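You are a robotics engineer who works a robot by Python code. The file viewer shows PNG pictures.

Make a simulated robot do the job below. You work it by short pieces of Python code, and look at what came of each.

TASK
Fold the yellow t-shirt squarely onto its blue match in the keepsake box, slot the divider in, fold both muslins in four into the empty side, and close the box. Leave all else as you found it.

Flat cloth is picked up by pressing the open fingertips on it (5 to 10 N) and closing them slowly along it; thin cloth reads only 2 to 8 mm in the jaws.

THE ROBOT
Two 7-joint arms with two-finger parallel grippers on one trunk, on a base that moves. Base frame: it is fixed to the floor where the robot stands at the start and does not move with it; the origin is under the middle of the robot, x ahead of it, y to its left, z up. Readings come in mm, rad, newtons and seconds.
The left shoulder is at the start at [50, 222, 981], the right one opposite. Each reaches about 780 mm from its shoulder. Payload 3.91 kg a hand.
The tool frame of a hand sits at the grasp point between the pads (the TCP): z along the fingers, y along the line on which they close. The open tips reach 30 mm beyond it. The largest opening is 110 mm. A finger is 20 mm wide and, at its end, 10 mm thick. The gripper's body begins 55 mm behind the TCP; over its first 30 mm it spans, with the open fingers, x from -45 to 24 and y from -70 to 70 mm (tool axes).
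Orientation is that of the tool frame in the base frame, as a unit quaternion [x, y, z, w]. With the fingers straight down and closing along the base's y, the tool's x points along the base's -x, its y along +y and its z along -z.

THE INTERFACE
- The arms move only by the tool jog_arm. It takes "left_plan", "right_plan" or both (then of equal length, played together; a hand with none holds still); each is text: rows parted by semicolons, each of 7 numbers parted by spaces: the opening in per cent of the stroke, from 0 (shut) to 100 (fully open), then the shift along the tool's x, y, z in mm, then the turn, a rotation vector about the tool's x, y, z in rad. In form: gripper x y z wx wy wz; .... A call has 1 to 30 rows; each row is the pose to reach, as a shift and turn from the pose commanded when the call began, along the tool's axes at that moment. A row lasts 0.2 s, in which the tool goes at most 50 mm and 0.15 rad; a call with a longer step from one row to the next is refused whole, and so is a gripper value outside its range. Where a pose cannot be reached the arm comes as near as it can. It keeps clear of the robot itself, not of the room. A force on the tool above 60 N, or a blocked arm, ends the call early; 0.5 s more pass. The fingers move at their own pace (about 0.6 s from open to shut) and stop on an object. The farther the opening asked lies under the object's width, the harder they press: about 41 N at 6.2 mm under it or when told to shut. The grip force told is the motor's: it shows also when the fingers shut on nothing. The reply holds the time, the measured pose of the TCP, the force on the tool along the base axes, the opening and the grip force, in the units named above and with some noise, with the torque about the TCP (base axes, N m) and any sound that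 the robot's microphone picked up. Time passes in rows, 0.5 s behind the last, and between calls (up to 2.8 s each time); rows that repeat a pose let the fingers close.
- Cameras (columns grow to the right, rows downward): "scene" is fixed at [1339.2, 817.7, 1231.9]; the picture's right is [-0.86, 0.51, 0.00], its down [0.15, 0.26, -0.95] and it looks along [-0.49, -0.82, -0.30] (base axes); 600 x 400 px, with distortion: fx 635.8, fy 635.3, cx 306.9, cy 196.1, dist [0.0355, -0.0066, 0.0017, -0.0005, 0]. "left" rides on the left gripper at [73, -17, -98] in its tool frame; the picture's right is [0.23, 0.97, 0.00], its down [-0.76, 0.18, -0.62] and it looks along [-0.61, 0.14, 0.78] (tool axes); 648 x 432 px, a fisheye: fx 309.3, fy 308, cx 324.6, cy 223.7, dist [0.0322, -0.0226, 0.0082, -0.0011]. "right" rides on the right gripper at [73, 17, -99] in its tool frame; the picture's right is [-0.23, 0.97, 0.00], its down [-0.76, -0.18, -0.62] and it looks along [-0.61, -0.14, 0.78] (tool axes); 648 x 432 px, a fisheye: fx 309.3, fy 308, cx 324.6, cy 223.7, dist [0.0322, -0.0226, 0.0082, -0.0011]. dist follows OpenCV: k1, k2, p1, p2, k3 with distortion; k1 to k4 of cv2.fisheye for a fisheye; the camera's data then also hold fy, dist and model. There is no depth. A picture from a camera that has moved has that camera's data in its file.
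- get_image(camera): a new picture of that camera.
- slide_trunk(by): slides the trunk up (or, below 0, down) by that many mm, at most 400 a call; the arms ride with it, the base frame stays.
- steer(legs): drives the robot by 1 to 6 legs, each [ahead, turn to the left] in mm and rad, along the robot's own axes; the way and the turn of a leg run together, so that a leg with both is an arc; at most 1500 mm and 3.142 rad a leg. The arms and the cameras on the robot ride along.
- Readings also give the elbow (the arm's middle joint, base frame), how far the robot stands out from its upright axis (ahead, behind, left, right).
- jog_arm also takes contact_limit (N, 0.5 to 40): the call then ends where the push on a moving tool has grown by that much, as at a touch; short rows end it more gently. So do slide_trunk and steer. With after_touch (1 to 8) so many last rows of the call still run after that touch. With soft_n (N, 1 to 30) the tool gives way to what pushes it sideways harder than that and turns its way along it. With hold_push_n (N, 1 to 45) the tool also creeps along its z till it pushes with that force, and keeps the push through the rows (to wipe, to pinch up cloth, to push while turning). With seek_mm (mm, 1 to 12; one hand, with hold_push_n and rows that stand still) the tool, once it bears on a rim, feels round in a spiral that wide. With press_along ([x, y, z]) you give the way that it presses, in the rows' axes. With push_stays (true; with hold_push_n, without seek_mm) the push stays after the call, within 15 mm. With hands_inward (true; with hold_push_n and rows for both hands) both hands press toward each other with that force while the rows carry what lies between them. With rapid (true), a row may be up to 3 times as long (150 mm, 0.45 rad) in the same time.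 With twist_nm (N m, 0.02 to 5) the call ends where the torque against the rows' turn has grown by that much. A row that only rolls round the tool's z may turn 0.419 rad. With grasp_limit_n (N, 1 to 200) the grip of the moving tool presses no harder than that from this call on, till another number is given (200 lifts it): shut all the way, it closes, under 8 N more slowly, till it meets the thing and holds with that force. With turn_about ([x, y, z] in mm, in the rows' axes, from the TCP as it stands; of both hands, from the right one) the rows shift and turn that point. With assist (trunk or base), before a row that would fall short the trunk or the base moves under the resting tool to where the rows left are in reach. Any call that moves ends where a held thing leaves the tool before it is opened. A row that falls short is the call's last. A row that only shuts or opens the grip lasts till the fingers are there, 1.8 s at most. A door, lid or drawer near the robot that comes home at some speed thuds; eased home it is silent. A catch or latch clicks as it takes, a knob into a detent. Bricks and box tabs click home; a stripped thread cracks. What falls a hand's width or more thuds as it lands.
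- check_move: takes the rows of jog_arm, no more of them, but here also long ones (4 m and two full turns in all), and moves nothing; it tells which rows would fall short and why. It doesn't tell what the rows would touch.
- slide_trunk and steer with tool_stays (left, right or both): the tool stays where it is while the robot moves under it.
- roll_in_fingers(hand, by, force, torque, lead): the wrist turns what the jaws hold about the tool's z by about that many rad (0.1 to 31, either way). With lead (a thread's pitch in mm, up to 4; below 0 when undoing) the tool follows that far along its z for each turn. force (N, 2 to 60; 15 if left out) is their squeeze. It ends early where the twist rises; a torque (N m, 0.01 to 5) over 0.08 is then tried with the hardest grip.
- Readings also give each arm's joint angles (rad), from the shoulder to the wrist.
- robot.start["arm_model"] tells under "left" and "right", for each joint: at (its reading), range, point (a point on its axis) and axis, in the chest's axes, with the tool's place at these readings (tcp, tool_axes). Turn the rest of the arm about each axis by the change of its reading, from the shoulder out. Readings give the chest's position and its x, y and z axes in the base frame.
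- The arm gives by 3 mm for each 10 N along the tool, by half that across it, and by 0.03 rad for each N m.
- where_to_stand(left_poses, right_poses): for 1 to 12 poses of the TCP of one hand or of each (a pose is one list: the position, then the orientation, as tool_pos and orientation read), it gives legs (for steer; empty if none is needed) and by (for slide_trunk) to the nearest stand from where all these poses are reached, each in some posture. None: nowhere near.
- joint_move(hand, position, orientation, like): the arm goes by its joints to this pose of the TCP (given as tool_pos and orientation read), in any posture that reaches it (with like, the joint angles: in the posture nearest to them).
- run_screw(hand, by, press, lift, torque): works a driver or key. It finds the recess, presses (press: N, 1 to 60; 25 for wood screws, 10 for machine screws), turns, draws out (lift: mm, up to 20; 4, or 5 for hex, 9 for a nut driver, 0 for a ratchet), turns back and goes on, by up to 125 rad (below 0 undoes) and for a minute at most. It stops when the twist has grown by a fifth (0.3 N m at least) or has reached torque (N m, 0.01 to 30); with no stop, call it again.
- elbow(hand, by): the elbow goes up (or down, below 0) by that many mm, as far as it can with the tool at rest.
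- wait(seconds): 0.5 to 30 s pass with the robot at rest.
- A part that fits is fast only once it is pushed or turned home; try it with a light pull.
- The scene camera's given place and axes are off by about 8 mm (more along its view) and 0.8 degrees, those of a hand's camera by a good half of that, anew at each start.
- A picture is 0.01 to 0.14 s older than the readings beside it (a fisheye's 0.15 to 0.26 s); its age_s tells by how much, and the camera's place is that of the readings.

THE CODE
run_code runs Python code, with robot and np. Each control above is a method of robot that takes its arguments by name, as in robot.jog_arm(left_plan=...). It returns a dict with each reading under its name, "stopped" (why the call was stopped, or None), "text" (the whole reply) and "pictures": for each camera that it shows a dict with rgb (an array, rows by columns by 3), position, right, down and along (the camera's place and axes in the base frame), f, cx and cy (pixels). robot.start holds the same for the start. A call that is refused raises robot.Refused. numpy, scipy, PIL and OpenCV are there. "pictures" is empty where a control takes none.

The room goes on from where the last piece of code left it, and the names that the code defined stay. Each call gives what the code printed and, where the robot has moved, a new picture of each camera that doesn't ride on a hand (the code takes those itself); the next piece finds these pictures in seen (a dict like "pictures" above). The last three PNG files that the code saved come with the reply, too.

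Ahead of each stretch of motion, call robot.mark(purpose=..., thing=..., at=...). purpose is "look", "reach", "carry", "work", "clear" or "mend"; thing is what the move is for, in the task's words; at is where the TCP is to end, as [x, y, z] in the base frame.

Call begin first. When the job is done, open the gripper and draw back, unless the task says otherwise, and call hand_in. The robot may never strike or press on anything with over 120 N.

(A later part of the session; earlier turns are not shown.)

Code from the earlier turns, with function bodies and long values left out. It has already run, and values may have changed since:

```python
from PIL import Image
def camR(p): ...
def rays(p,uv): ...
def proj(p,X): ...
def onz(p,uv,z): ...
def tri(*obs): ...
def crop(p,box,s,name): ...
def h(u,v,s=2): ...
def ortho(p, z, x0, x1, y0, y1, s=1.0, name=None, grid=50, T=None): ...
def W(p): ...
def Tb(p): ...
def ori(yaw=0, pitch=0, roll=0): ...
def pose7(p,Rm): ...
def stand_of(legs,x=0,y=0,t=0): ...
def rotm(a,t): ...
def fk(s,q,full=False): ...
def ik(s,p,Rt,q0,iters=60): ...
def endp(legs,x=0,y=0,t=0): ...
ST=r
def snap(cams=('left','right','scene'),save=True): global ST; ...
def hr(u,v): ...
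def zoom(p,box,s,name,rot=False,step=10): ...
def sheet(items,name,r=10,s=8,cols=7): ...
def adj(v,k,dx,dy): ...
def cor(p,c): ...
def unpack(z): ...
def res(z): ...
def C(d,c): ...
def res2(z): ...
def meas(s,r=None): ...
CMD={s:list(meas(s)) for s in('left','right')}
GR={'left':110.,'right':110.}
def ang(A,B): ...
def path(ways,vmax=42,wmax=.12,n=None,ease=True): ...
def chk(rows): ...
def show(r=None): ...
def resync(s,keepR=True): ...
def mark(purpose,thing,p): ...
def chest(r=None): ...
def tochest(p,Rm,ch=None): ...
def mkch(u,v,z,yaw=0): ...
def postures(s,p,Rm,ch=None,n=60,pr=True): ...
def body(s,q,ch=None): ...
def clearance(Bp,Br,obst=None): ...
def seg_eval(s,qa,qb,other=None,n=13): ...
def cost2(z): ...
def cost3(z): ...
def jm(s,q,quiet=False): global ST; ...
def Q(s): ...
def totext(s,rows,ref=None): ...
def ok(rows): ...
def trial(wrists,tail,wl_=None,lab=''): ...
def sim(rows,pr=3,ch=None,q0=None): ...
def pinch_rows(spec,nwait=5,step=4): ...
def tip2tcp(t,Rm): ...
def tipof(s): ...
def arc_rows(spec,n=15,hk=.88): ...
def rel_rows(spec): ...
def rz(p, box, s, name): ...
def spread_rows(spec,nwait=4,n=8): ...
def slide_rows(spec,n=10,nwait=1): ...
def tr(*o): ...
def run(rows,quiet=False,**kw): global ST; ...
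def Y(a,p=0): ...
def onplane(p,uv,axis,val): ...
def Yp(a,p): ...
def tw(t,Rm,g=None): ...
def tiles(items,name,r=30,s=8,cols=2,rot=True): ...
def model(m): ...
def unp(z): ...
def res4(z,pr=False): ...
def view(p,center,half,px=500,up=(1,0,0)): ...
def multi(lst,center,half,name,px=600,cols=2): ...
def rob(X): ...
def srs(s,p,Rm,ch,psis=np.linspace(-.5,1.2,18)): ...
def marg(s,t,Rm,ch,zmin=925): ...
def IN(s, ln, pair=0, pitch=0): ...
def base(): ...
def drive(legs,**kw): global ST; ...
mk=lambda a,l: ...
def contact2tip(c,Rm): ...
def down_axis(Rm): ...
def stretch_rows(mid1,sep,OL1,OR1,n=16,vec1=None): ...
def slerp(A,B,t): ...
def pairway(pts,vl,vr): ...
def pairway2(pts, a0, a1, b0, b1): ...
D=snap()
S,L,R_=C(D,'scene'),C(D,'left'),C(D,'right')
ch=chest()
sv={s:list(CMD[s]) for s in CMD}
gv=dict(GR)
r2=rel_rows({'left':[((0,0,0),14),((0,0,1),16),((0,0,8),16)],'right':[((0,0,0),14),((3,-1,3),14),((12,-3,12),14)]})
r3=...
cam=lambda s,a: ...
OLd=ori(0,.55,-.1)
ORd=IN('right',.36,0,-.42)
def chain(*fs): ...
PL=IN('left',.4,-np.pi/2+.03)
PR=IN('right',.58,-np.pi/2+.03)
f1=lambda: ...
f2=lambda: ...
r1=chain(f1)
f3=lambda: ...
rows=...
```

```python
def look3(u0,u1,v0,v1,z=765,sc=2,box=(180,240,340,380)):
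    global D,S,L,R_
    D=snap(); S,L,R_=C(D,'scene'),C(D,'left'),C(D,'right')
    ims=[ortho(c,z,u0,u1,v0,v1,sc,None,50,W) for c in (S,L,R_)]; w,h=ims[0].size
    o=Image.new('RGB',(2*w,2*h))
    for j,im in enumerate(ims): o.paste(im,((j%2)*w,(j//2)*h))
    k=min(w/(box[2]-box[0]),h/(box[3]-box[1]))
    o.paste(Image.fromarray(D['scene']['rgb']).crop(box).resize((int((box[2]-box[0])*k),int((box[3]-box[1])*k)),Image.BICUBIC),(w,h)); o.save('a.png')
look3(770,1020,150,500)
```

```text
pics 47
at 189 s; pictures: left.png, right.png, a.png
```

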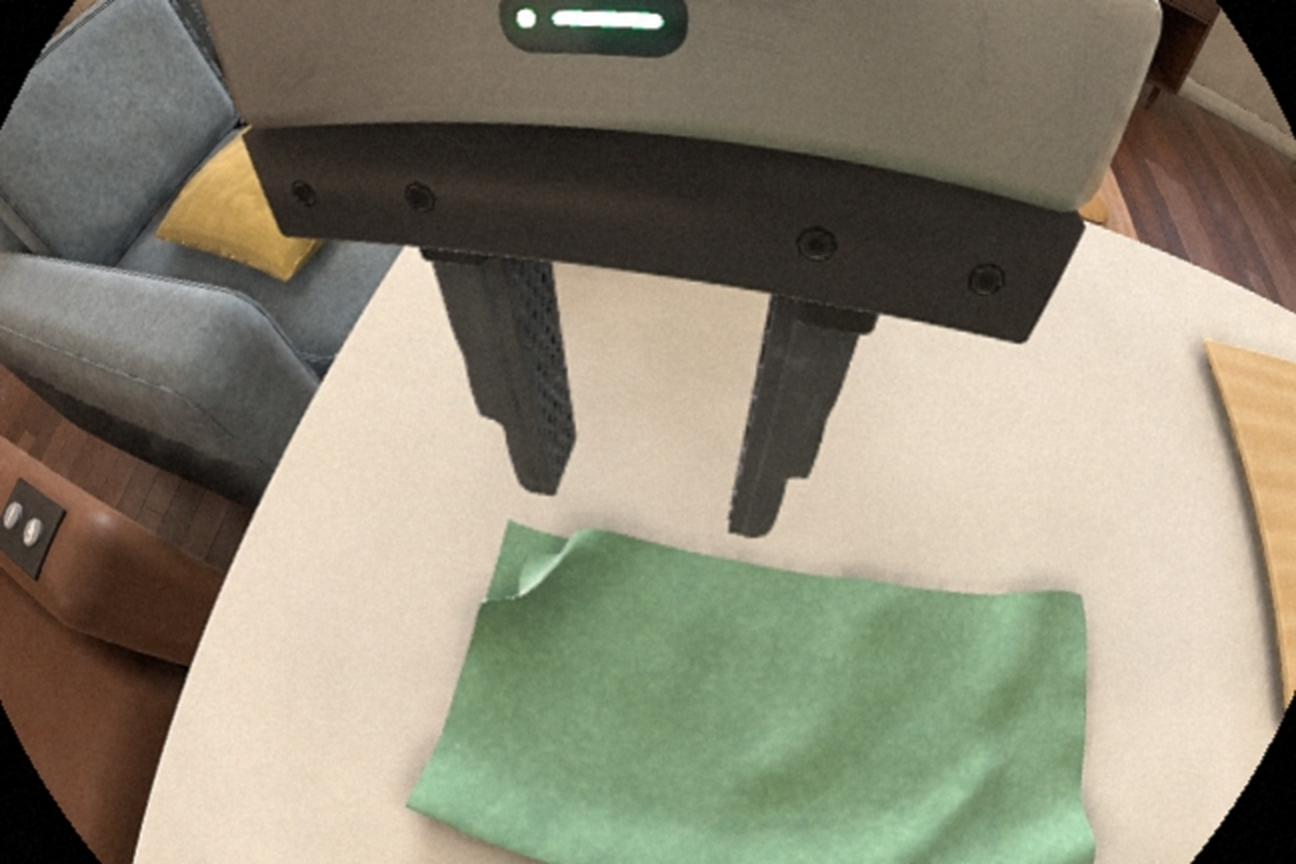

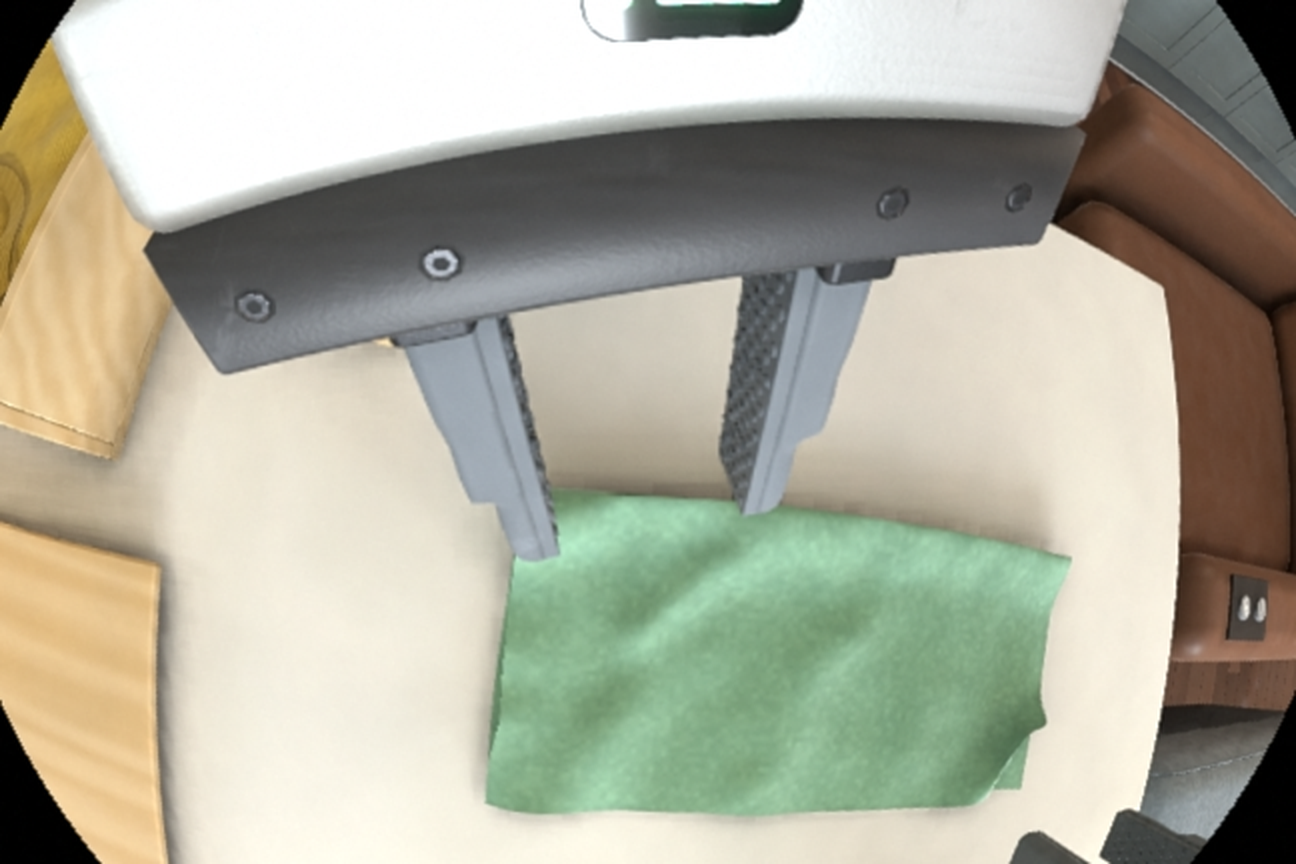

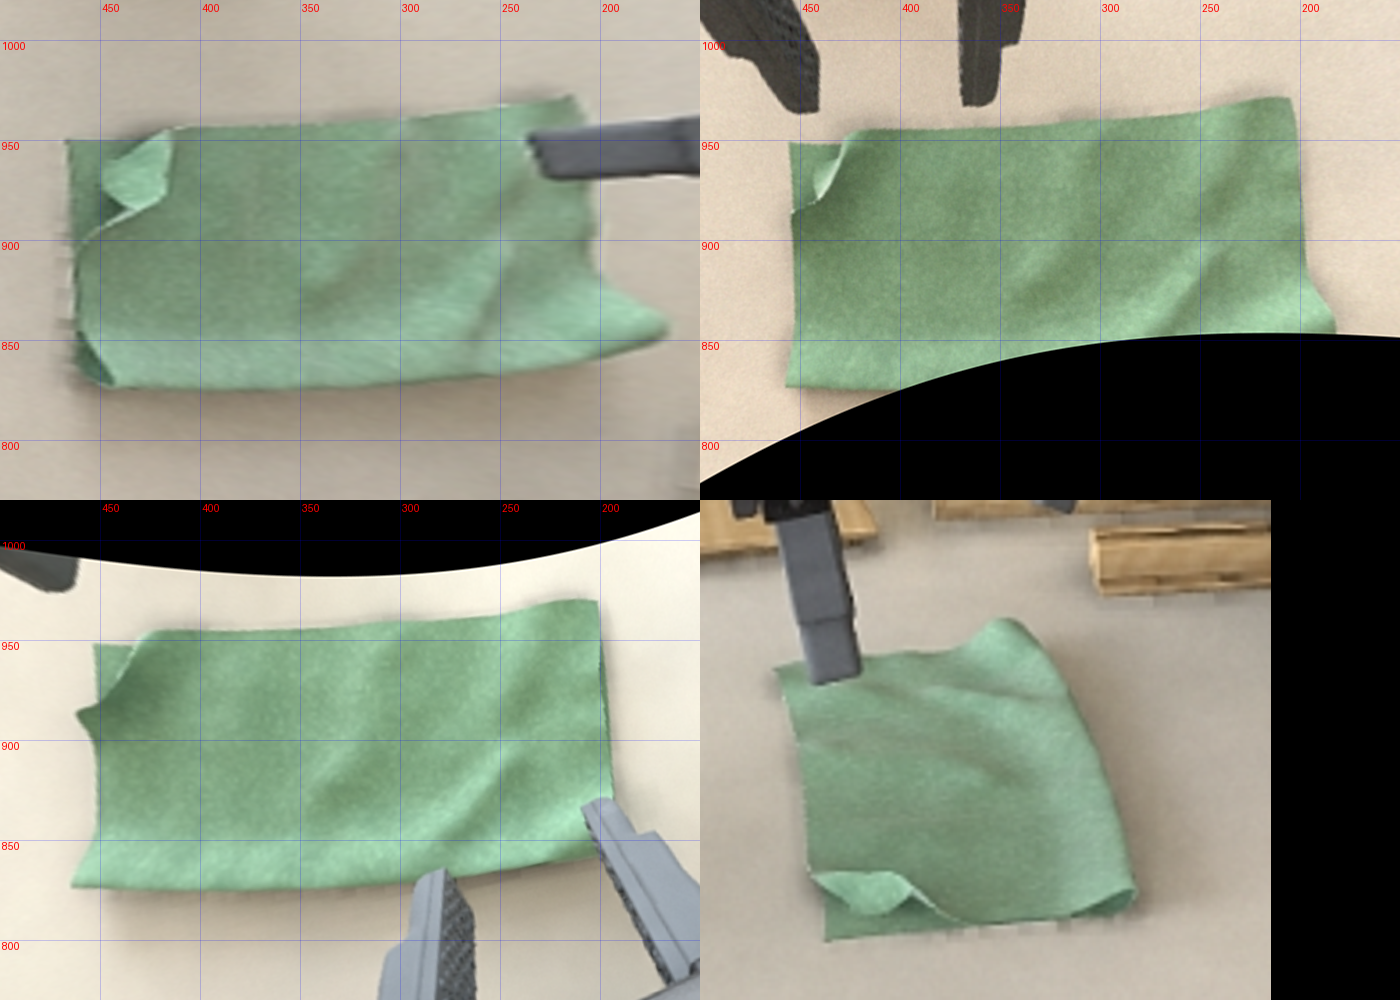

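```python
PL=IN('left',.42,-np.pi/2+.05); PR=IN('right',.54,-np.pi/2+.05)
tl=contact2tip((943,330,767),PL); trr=contact2tip((844,324.5,768),PR); print(tl,trr)
rows=path({'left':[tw(tl+[2,8,48],PL,56),tw(tl,PL,56)],'right':[tw(trr+[-3,-12,50],PR,56),tw(trr,PR,56)]},vmax=26,wmax=.12)
sim(rows,3)
if ok(rows):
    mark('reach','green muslin',rows['left'][-1][0]); run(rows)
    D=snap()
```

```text
[934.34 329.57 770.87] [852.14 324.91 772.88]
left 0 [948. 388. 884.] [ 1.81  0.5  -1.71  1.04 -1.27  1.81 -2.68] elbow [ 712.  491. 1042.] 0 0.0
left 3 [949. 349. 863.] [ 1.75  0.32 -1.73  0.85 -1.22  1.91 -2.67] elbow [ 739.  445. 1028.] 0 0.0
left 6 [947. 330. 807.] [ 1.64  0.24 -1.76  0.76 -1.22  1.88 -2.69] elbow [750. 423. 997.] 0 0.0
left 7 [947. 330. 798.] [ 1.62  0.24 -1.76  0.77 -1.23  1.87 -2.69] elbow [750. 424. 993.] 0 0.0
right 0 [839. 230. 881.] [ 2.71 -0.27 -2.4   1.84 -0.67  0.45  1.07] elbow [ 639.    2. 1232.] 0 0.0
right 3 [834. 295. 864.] [ 2.45 -0.37 -2.17  1.56 -1.12  0.85  1.63] elbow [ 686.   39. 1182.] 0 0.0
right 6 [836. 324. 808.] [ 1.95 -0.37 -1.95  1.38 -1.65  1.27  1.86] elbow [ 757.   50. 1075.] 0 0.0
right 7 [837. 324. 799.] [ 1.92 -0.37 -1.95  1.38 -1.69  1.28  1.86] elbow [ 760.   51. 1065.] 0 0.0
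check 8 rows: every row is in reach
left  pos [946.6 330.3 798.1] err [ 0.   0.1 -0.2] aerr 0.005 F [ 0.3  0.3 -0.1] grip 55.1 0.1N elbow [751. 422. 992.] q [1.621, 0.239, -1.756, 0.756, -1.229, 1.873, -2.69]
right pos [836.  323.9 798.2] err [-0.8 -0.2 -0.4] aerr 0.009 F [0.7 0.1 1.3] grip 55.4 0.0N elbow [ 762.   50. 1065.] q [1.915, -0.368, -1.941, 1.374, -1.681, 1.279, 1.859]
stopped: None | chest [444. 109. 980.] | time_s: 192.3 / left joints allow a turn about the tool's z of: [0.349, -5.76] / right joints allow a turn about the tool's z of: [1.571, -4.712]
pics 48
at 192 s; pictures: scene, left.png, right.png
```

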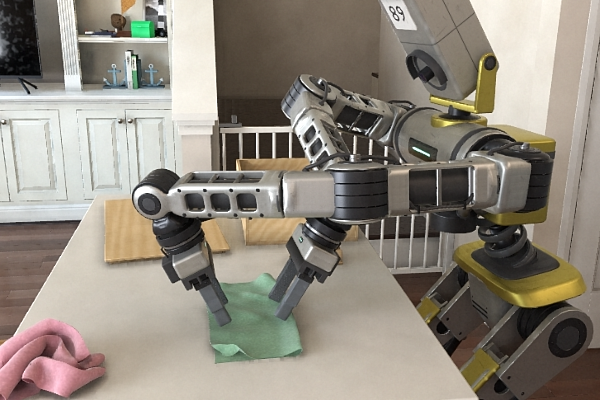

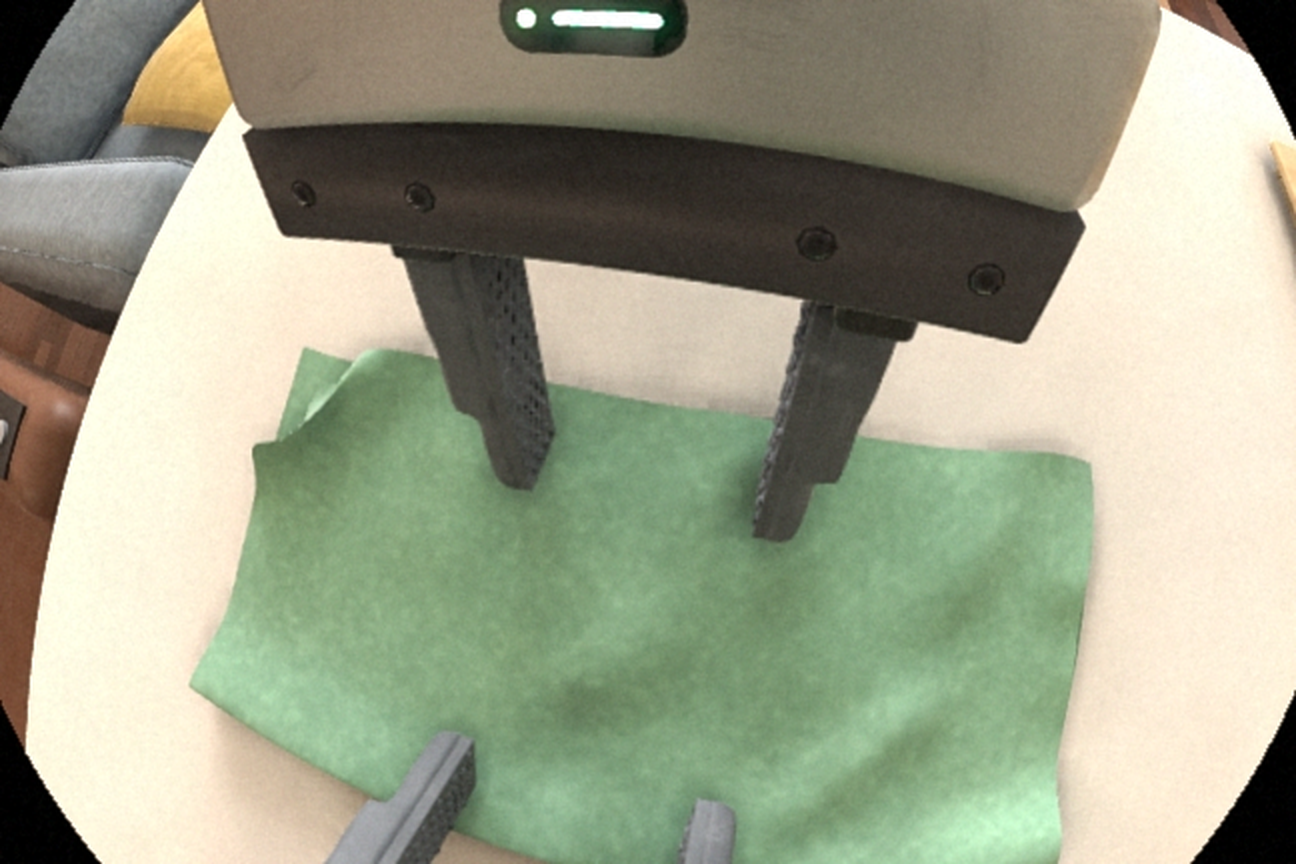

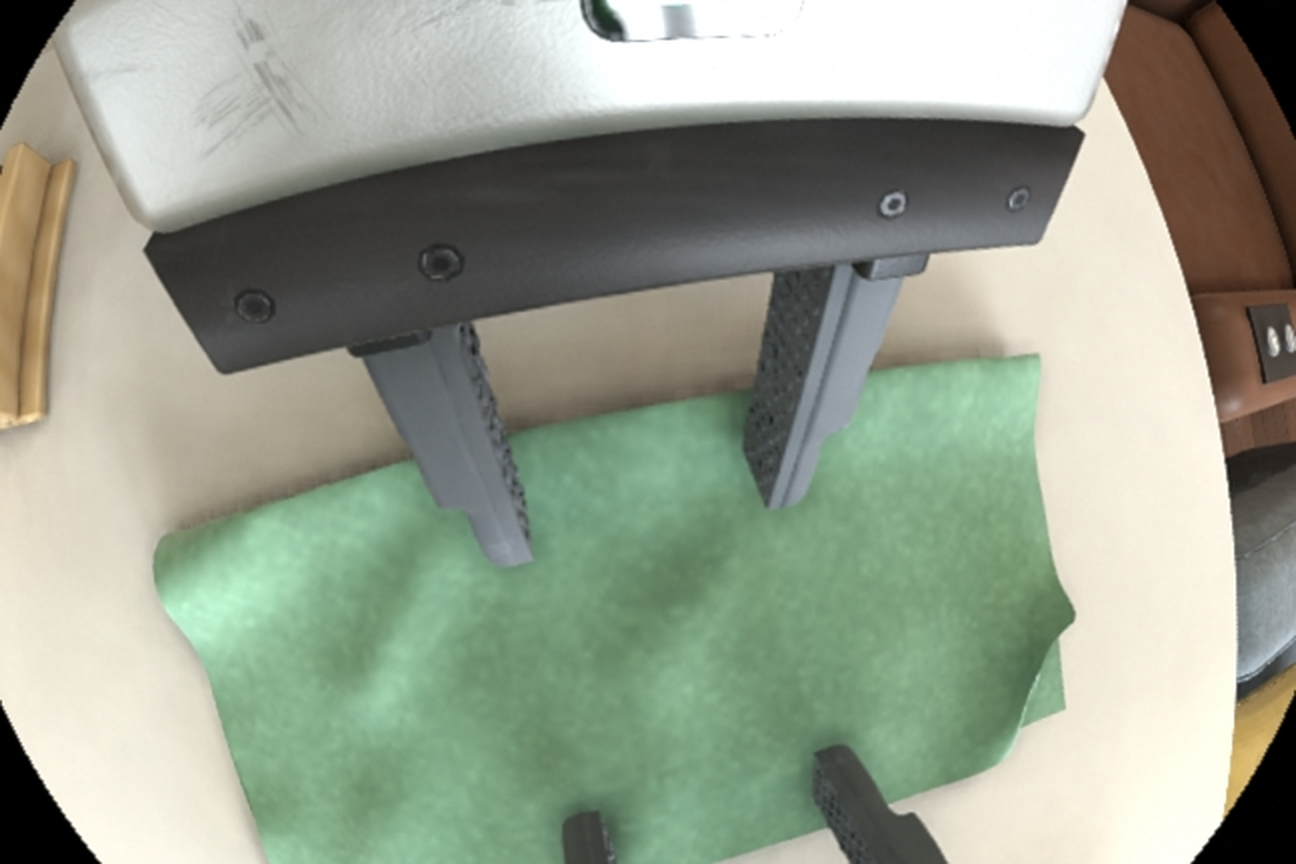

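```python
pa=(np.array(down_axis(PL))+np.array(down_axis(PR))); pa/=np.linalg.norm(pa); print(pa)
rows=pinch_rows({'left':None,'right':None},nwait=5,step=4)
mark('work','green muslin',CMD['left'][0]); run(rows,hold_push_n=8,press_along=[float(x) for x in pa])
```

```text
[-0.46 -0.    0.89]
left  pos [946.9 330.  793. ] err [ 0.4 -0.2 -5.3] aerr 0.009 F [-1.3 -0.8  7.6] grip 5.9 14.2N elbow [751. 421. 988.] q [1.607, 0.236, -1.751, 0.744, -1.236, 1.868, -2.705]
right pos [837.7 323.6 792.6] err [ 0.9 -0.5 -6. ] aerr 0.006 F [0.7 0.5 8.4] grip 2.3 41.0N elbow [ 761.   52. 1061.] q [1.901, -0.375, -1.955, 1.368, -1.698, 1.274, 1.868]
stopped: None | chest [443. 108. 980.] | time_s: 207.3 / left joints allow a turn about the tool's z of: [0.175, -5.76] / right joints allow a turn about the tool's z of: [1.571, -4.887]
at 207 s; pictures: scene
```

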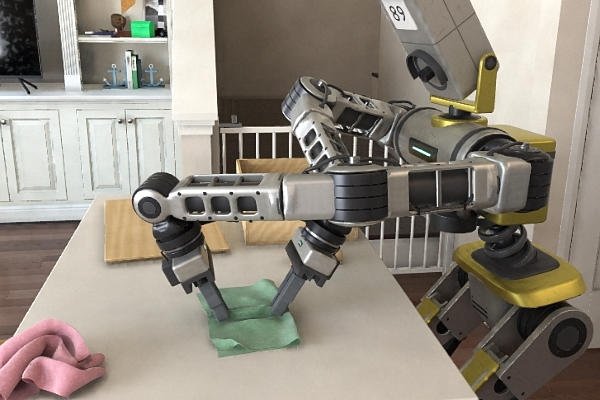

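```python
D=snap(); zoom(D['scene'],(170,240,340,380),6,'a.png')
```

```text
pics 49
at 207 s; pictures: left.png, right.png, a.png
```

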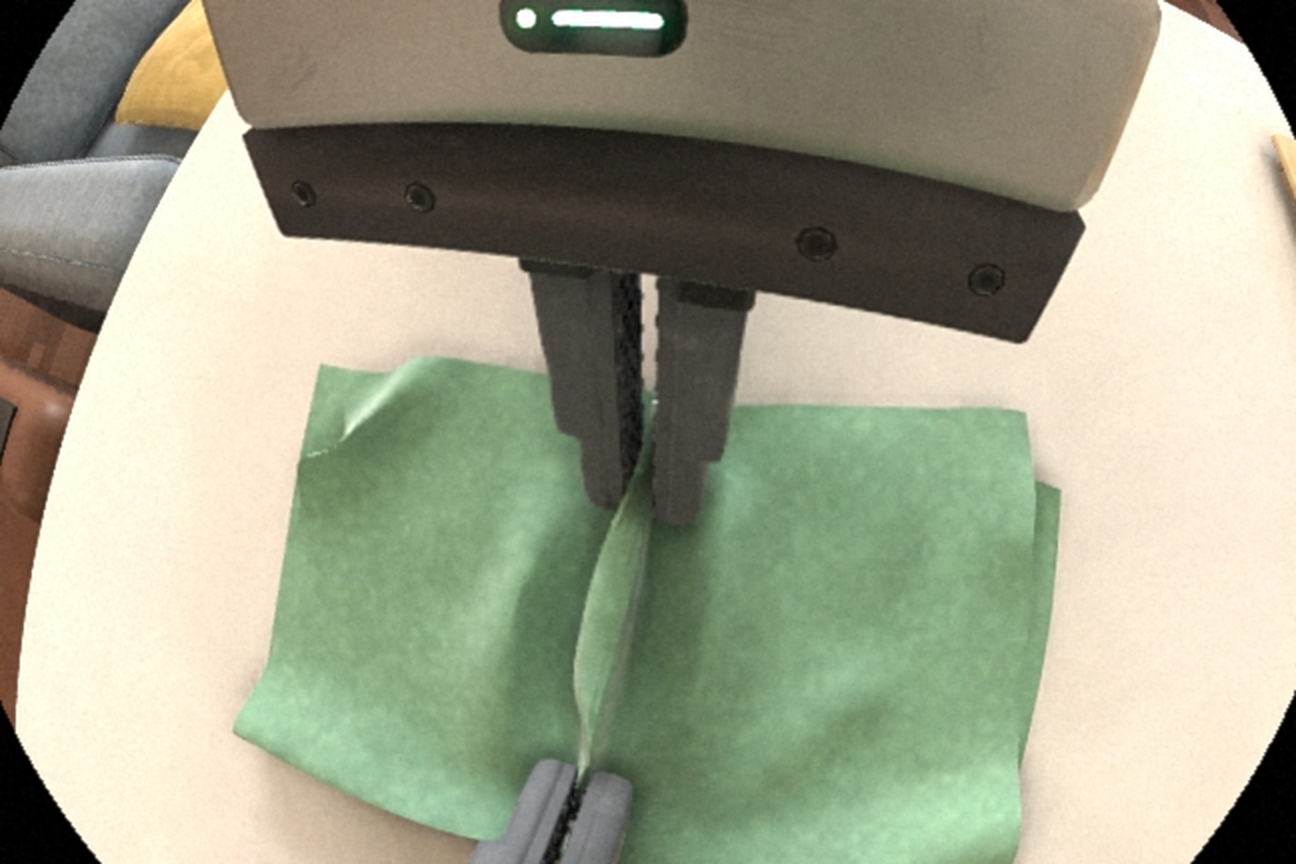

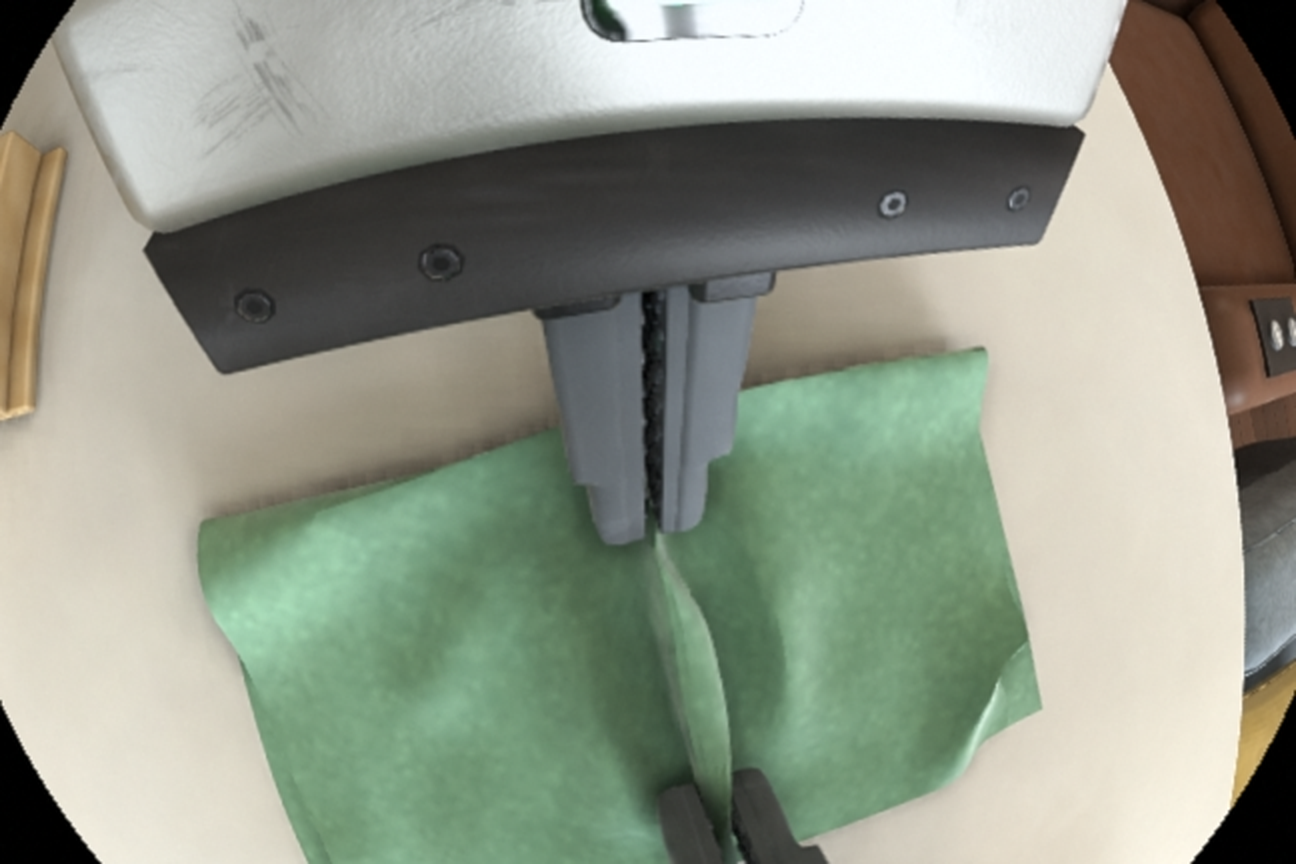

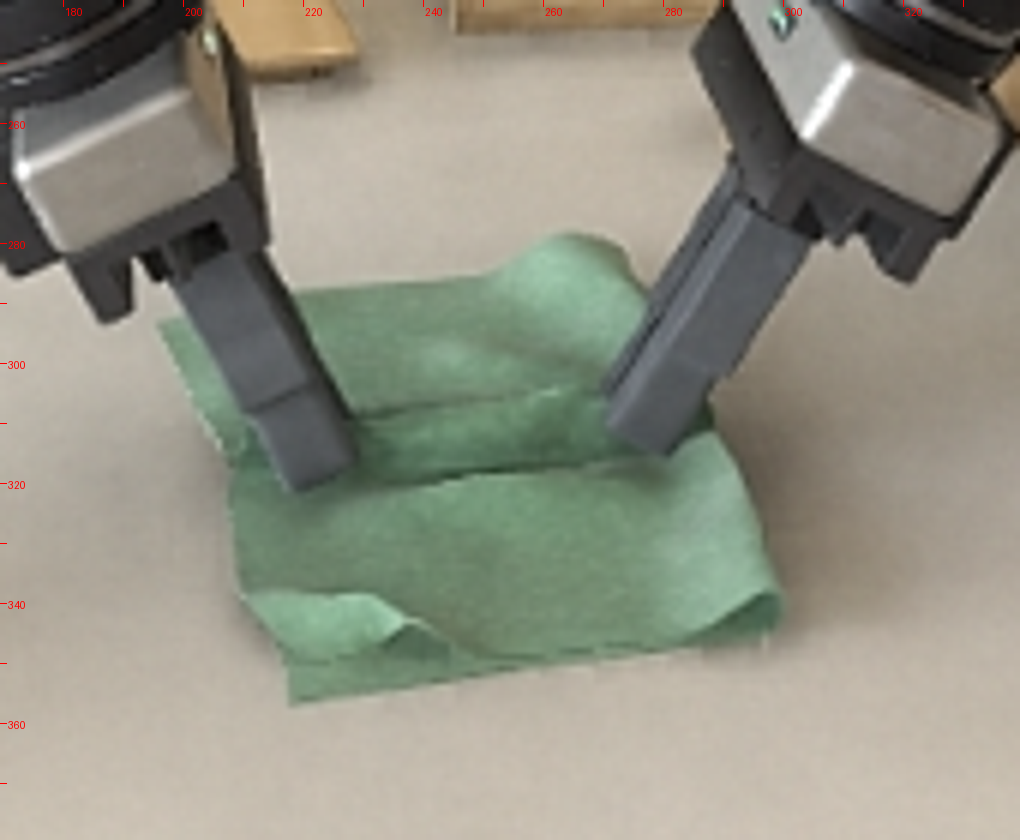

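```python
look3(770,1020,150,500,z=763)
print(ST['text'])
```

```text
pics 50
time_s: 207.3
left_tool_pos: [1002.0, -38.8, 793.0]
left_orientation: [0.16, 0.964, 0.031, -0.208]
left_wrist_force: [-1.5, -0.3, 7.6]
left_mean force: [-0.53, 0.34, 7.76]
left_wrist_torque: [-0.15, 0.04, -0.06]
left_grip_width: 5.9
left_grip_force: 14.2
left_joint angles: [1.607, 0.236, -1.751, 0.744, -1.236, 1.868, -2.705]
left_elbow: [853.0, 118.0, 988.0]
right_tool_pos: [898.0, -4.8, 792.6]
right_orientation: [0.95, -0.157, 0.265, 0.044]
right_wrist_force: [0.8, 0.2, 8.4]
right_mean force: [0.73, 0.82, 7.6]
right_wrist_torque: [-0.65, 0.1, 0.23]
right_grip_width: 2.3
right_grip_force: 41.0
right_joint angles: [1.901, -0.375, -1.955, 1.368, -1.698, 1.274, 1.868]
right_elbow: [727.0, -230.0, 1061.0]
left joints allow a turn about the tool's z of: [0.175, -5.76]
right joints allow a turn about the tool's z of: [1.571, -4.887]
trunk travel left (down, up): [-223.0, 259.0]
robot x, y, heading: [453.8, -60.2, -0.25]
stands out: [660.0, 290.0, 340.0, 290.0]
chest position: [451.8, -61.2, 980.4]
chest axes: [[0.969, -0.2469, 0.0012], [0.2469, 0.969, 0.0005], [-0.0013, -0.0002, 1.0]]
at 207 s; pictures: left.png, right.png, a.png
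```

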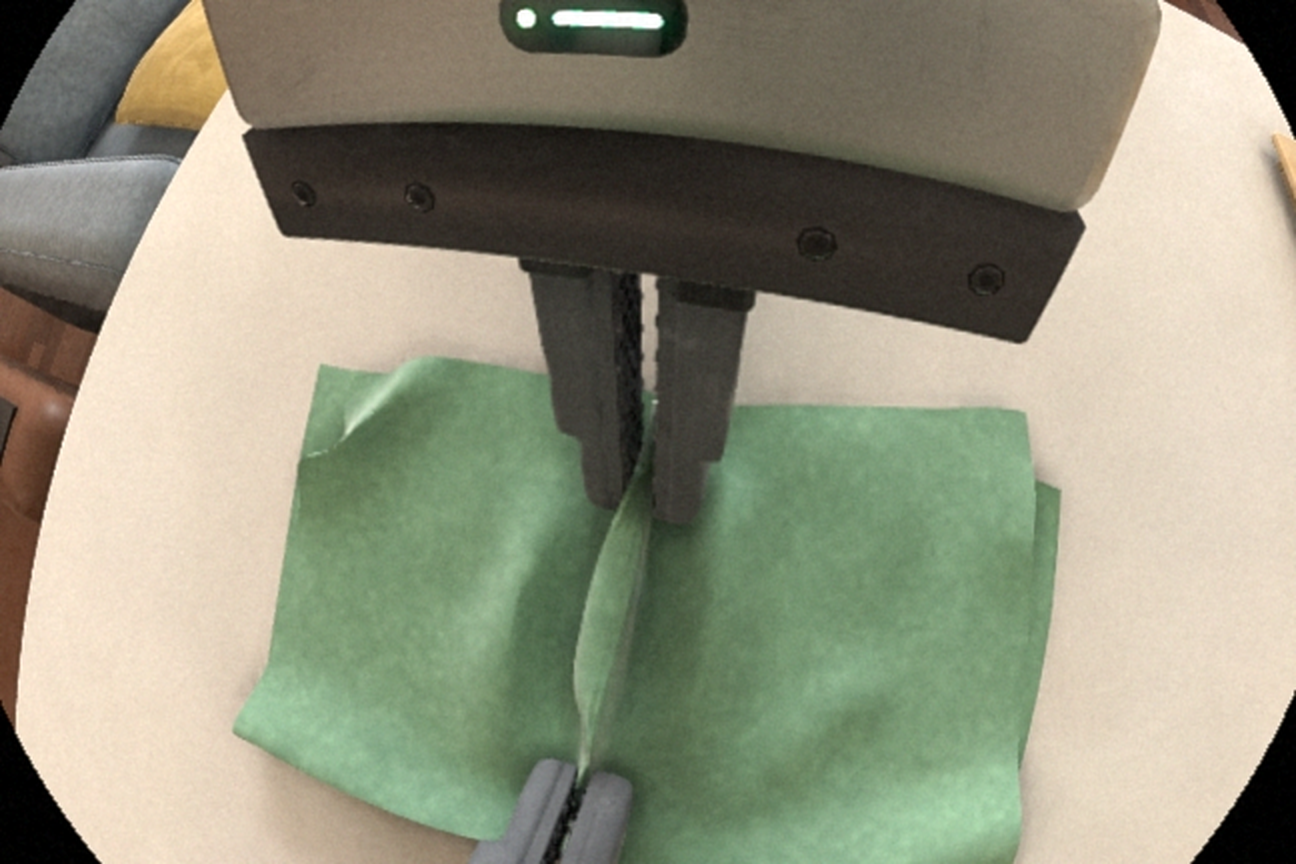

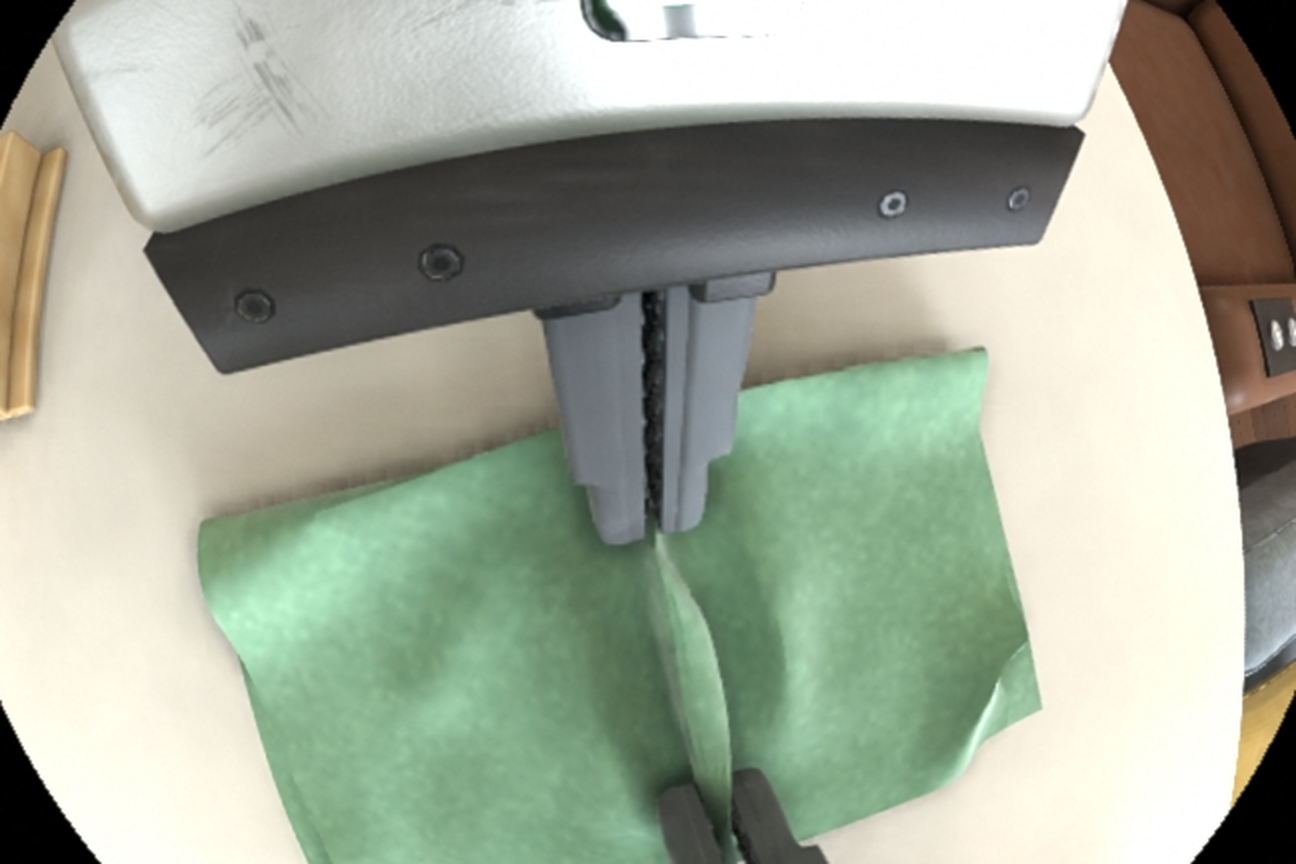

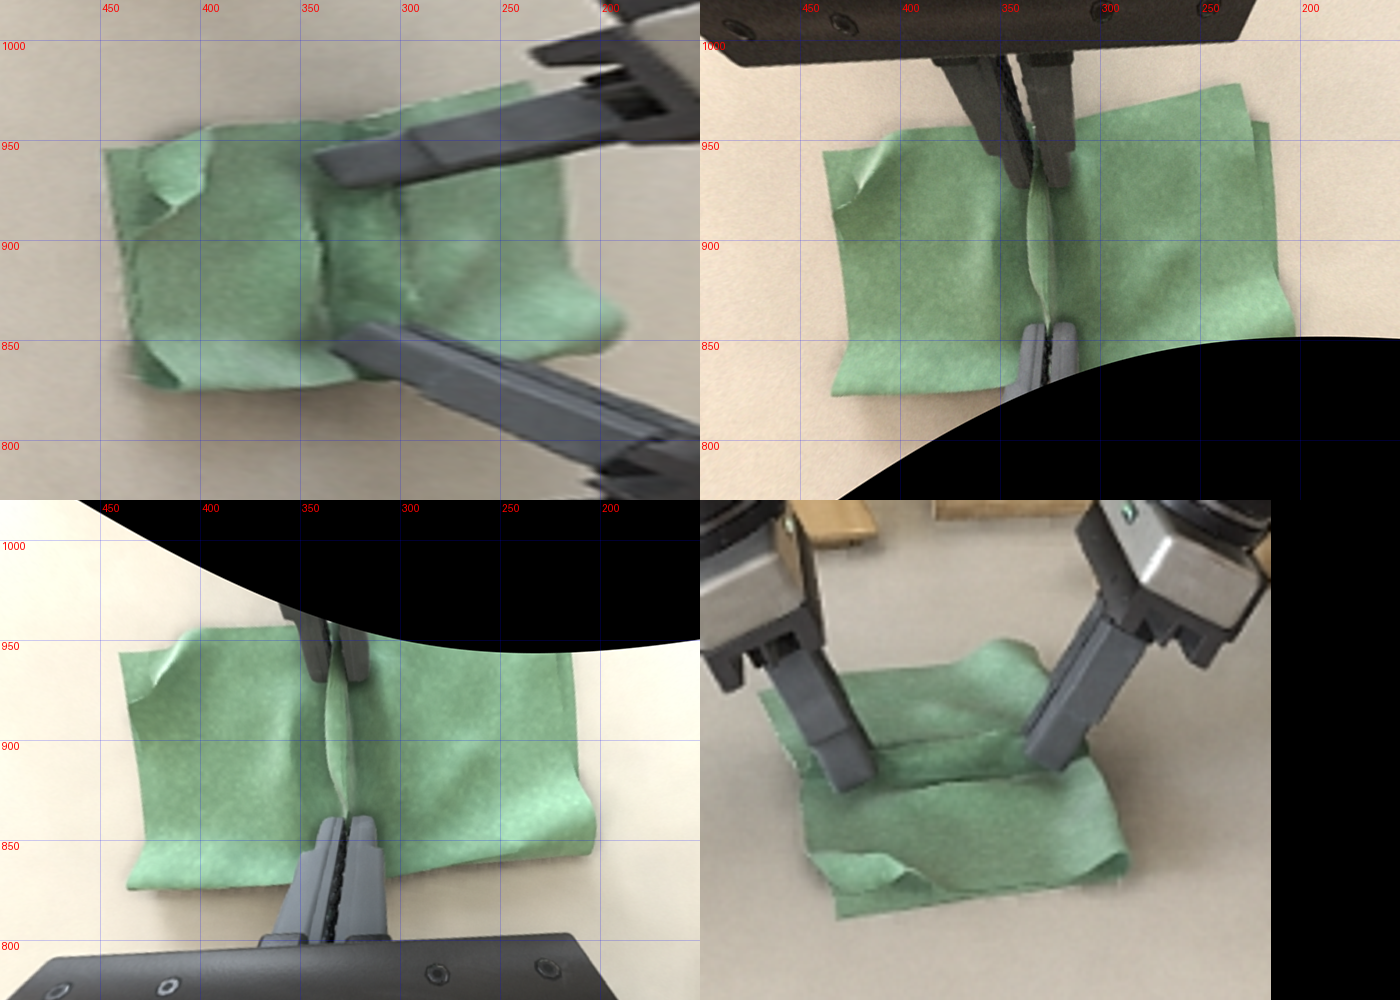

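```python
a,b=tipof('left'),tipof('right'); print(a,b)
rows=path({'left':[tw(a+[0,0,30],PL,0),tw(a+[-18,-4,145],PL,0)],'right':[tw(b+[0,0,30],PR,0),tw(b+[-18,-4,145],PR,0)]},vmax=18)
sim(rows,4)
if ok(rows):
    mark('work','green muslin',rows['left'][-1][0]); run(rows,grasp_limit_n=200)
```

```text
[934.7  329.58 764.84] [852.55 324.93 766.  ]
left 0 [947. 330. 801.] [ 1.62  0.24 -1.75  0.75 -1.23  1.88 -2.69] elbow [750. 422. 993.] 0 0.0
left 4 [944. 330. 867.] [ 1.74  0.24 -1.76  0.75 -1.17  1.98 -2.67] elbow [ 746.  421. 1028.] 0 0.0
left 8 [931. 327. 931.] [ 1.97  0.21 -2.06  0.78 -0.85  1.98 -2.7 ] elbow [ 732.  414. 1088.] 0 0.0
left 9 [929. 326. 937.] [ 2.    0.21 -2.09  0.78 -0.81  1.98 -2.71] elbow [ 730.  413. 1093.] 0 0.0
right 0 [837. 324. 801.] [ 1.91 -0.37 -1.94  1.37 -1.69  1.28  1.85] elbow [ 760.   50. 1065.] 0 0.0
right 4 [834. 323. 866.] [ 2.03 -0.33 -1.82  1.37 -1.6   1.37  1.77] elbow [ 753.   39. 1097.] 0 0.0
right 8 [821. 321. 930.] [ 2.13 -0.3  -1.71  1.35 -1.51  1.47  1.71] elbow [ 742.   29. 1127.] 0 0.0
right 9 [819. 320. 937.] [ 2.14 -0.3  -1.7   1.35 -1.5   1.48  1.71] elbow [ 740.   29. 1130.] 0 0.0
check 10 rows: every row is in reach
left  pos [929.5 326.6 933.6] err [ 0.6  0.4 -3.6] aerr 0.006 F [-0.9 -0.  -0.8] grip 2.6 41.0N elbow [ 734.  419. 1081.] q [1.943, 0.229, -1.955, 0.785, -0.922, 2.012, -2.665]
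right pos [819.5 319.7 934.4] err [ 0.4 -0.4 -2.3] aerr 0.007 F [ 2.7  0.6 -0.2] grip 2.3 41.2N elbow [ 743.   29. 1129.] q [2.136, -0.298, -1.696, 1.354, -1.508, 1.485, 1.712]
stopped: None | chest [444. 109. 982.] | time_s: 209.7 / left joints allow a turn about the tool's z of: [0.349, -1.047] / right joints allow a turn about the tool's z of: [1.222, -0.524]
at 210 s; pictures: scene
```

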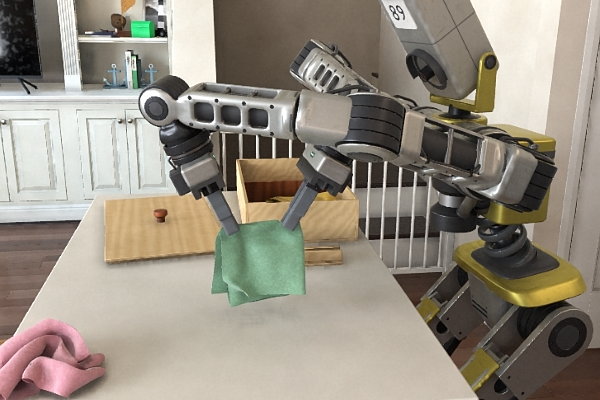

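```python
D=snap(); zoom(D['scene'],(190,200,330,330),7,'a.png')
```

```text
pics 51
at 211 s; pictures: left.png, right.png, a.png
```

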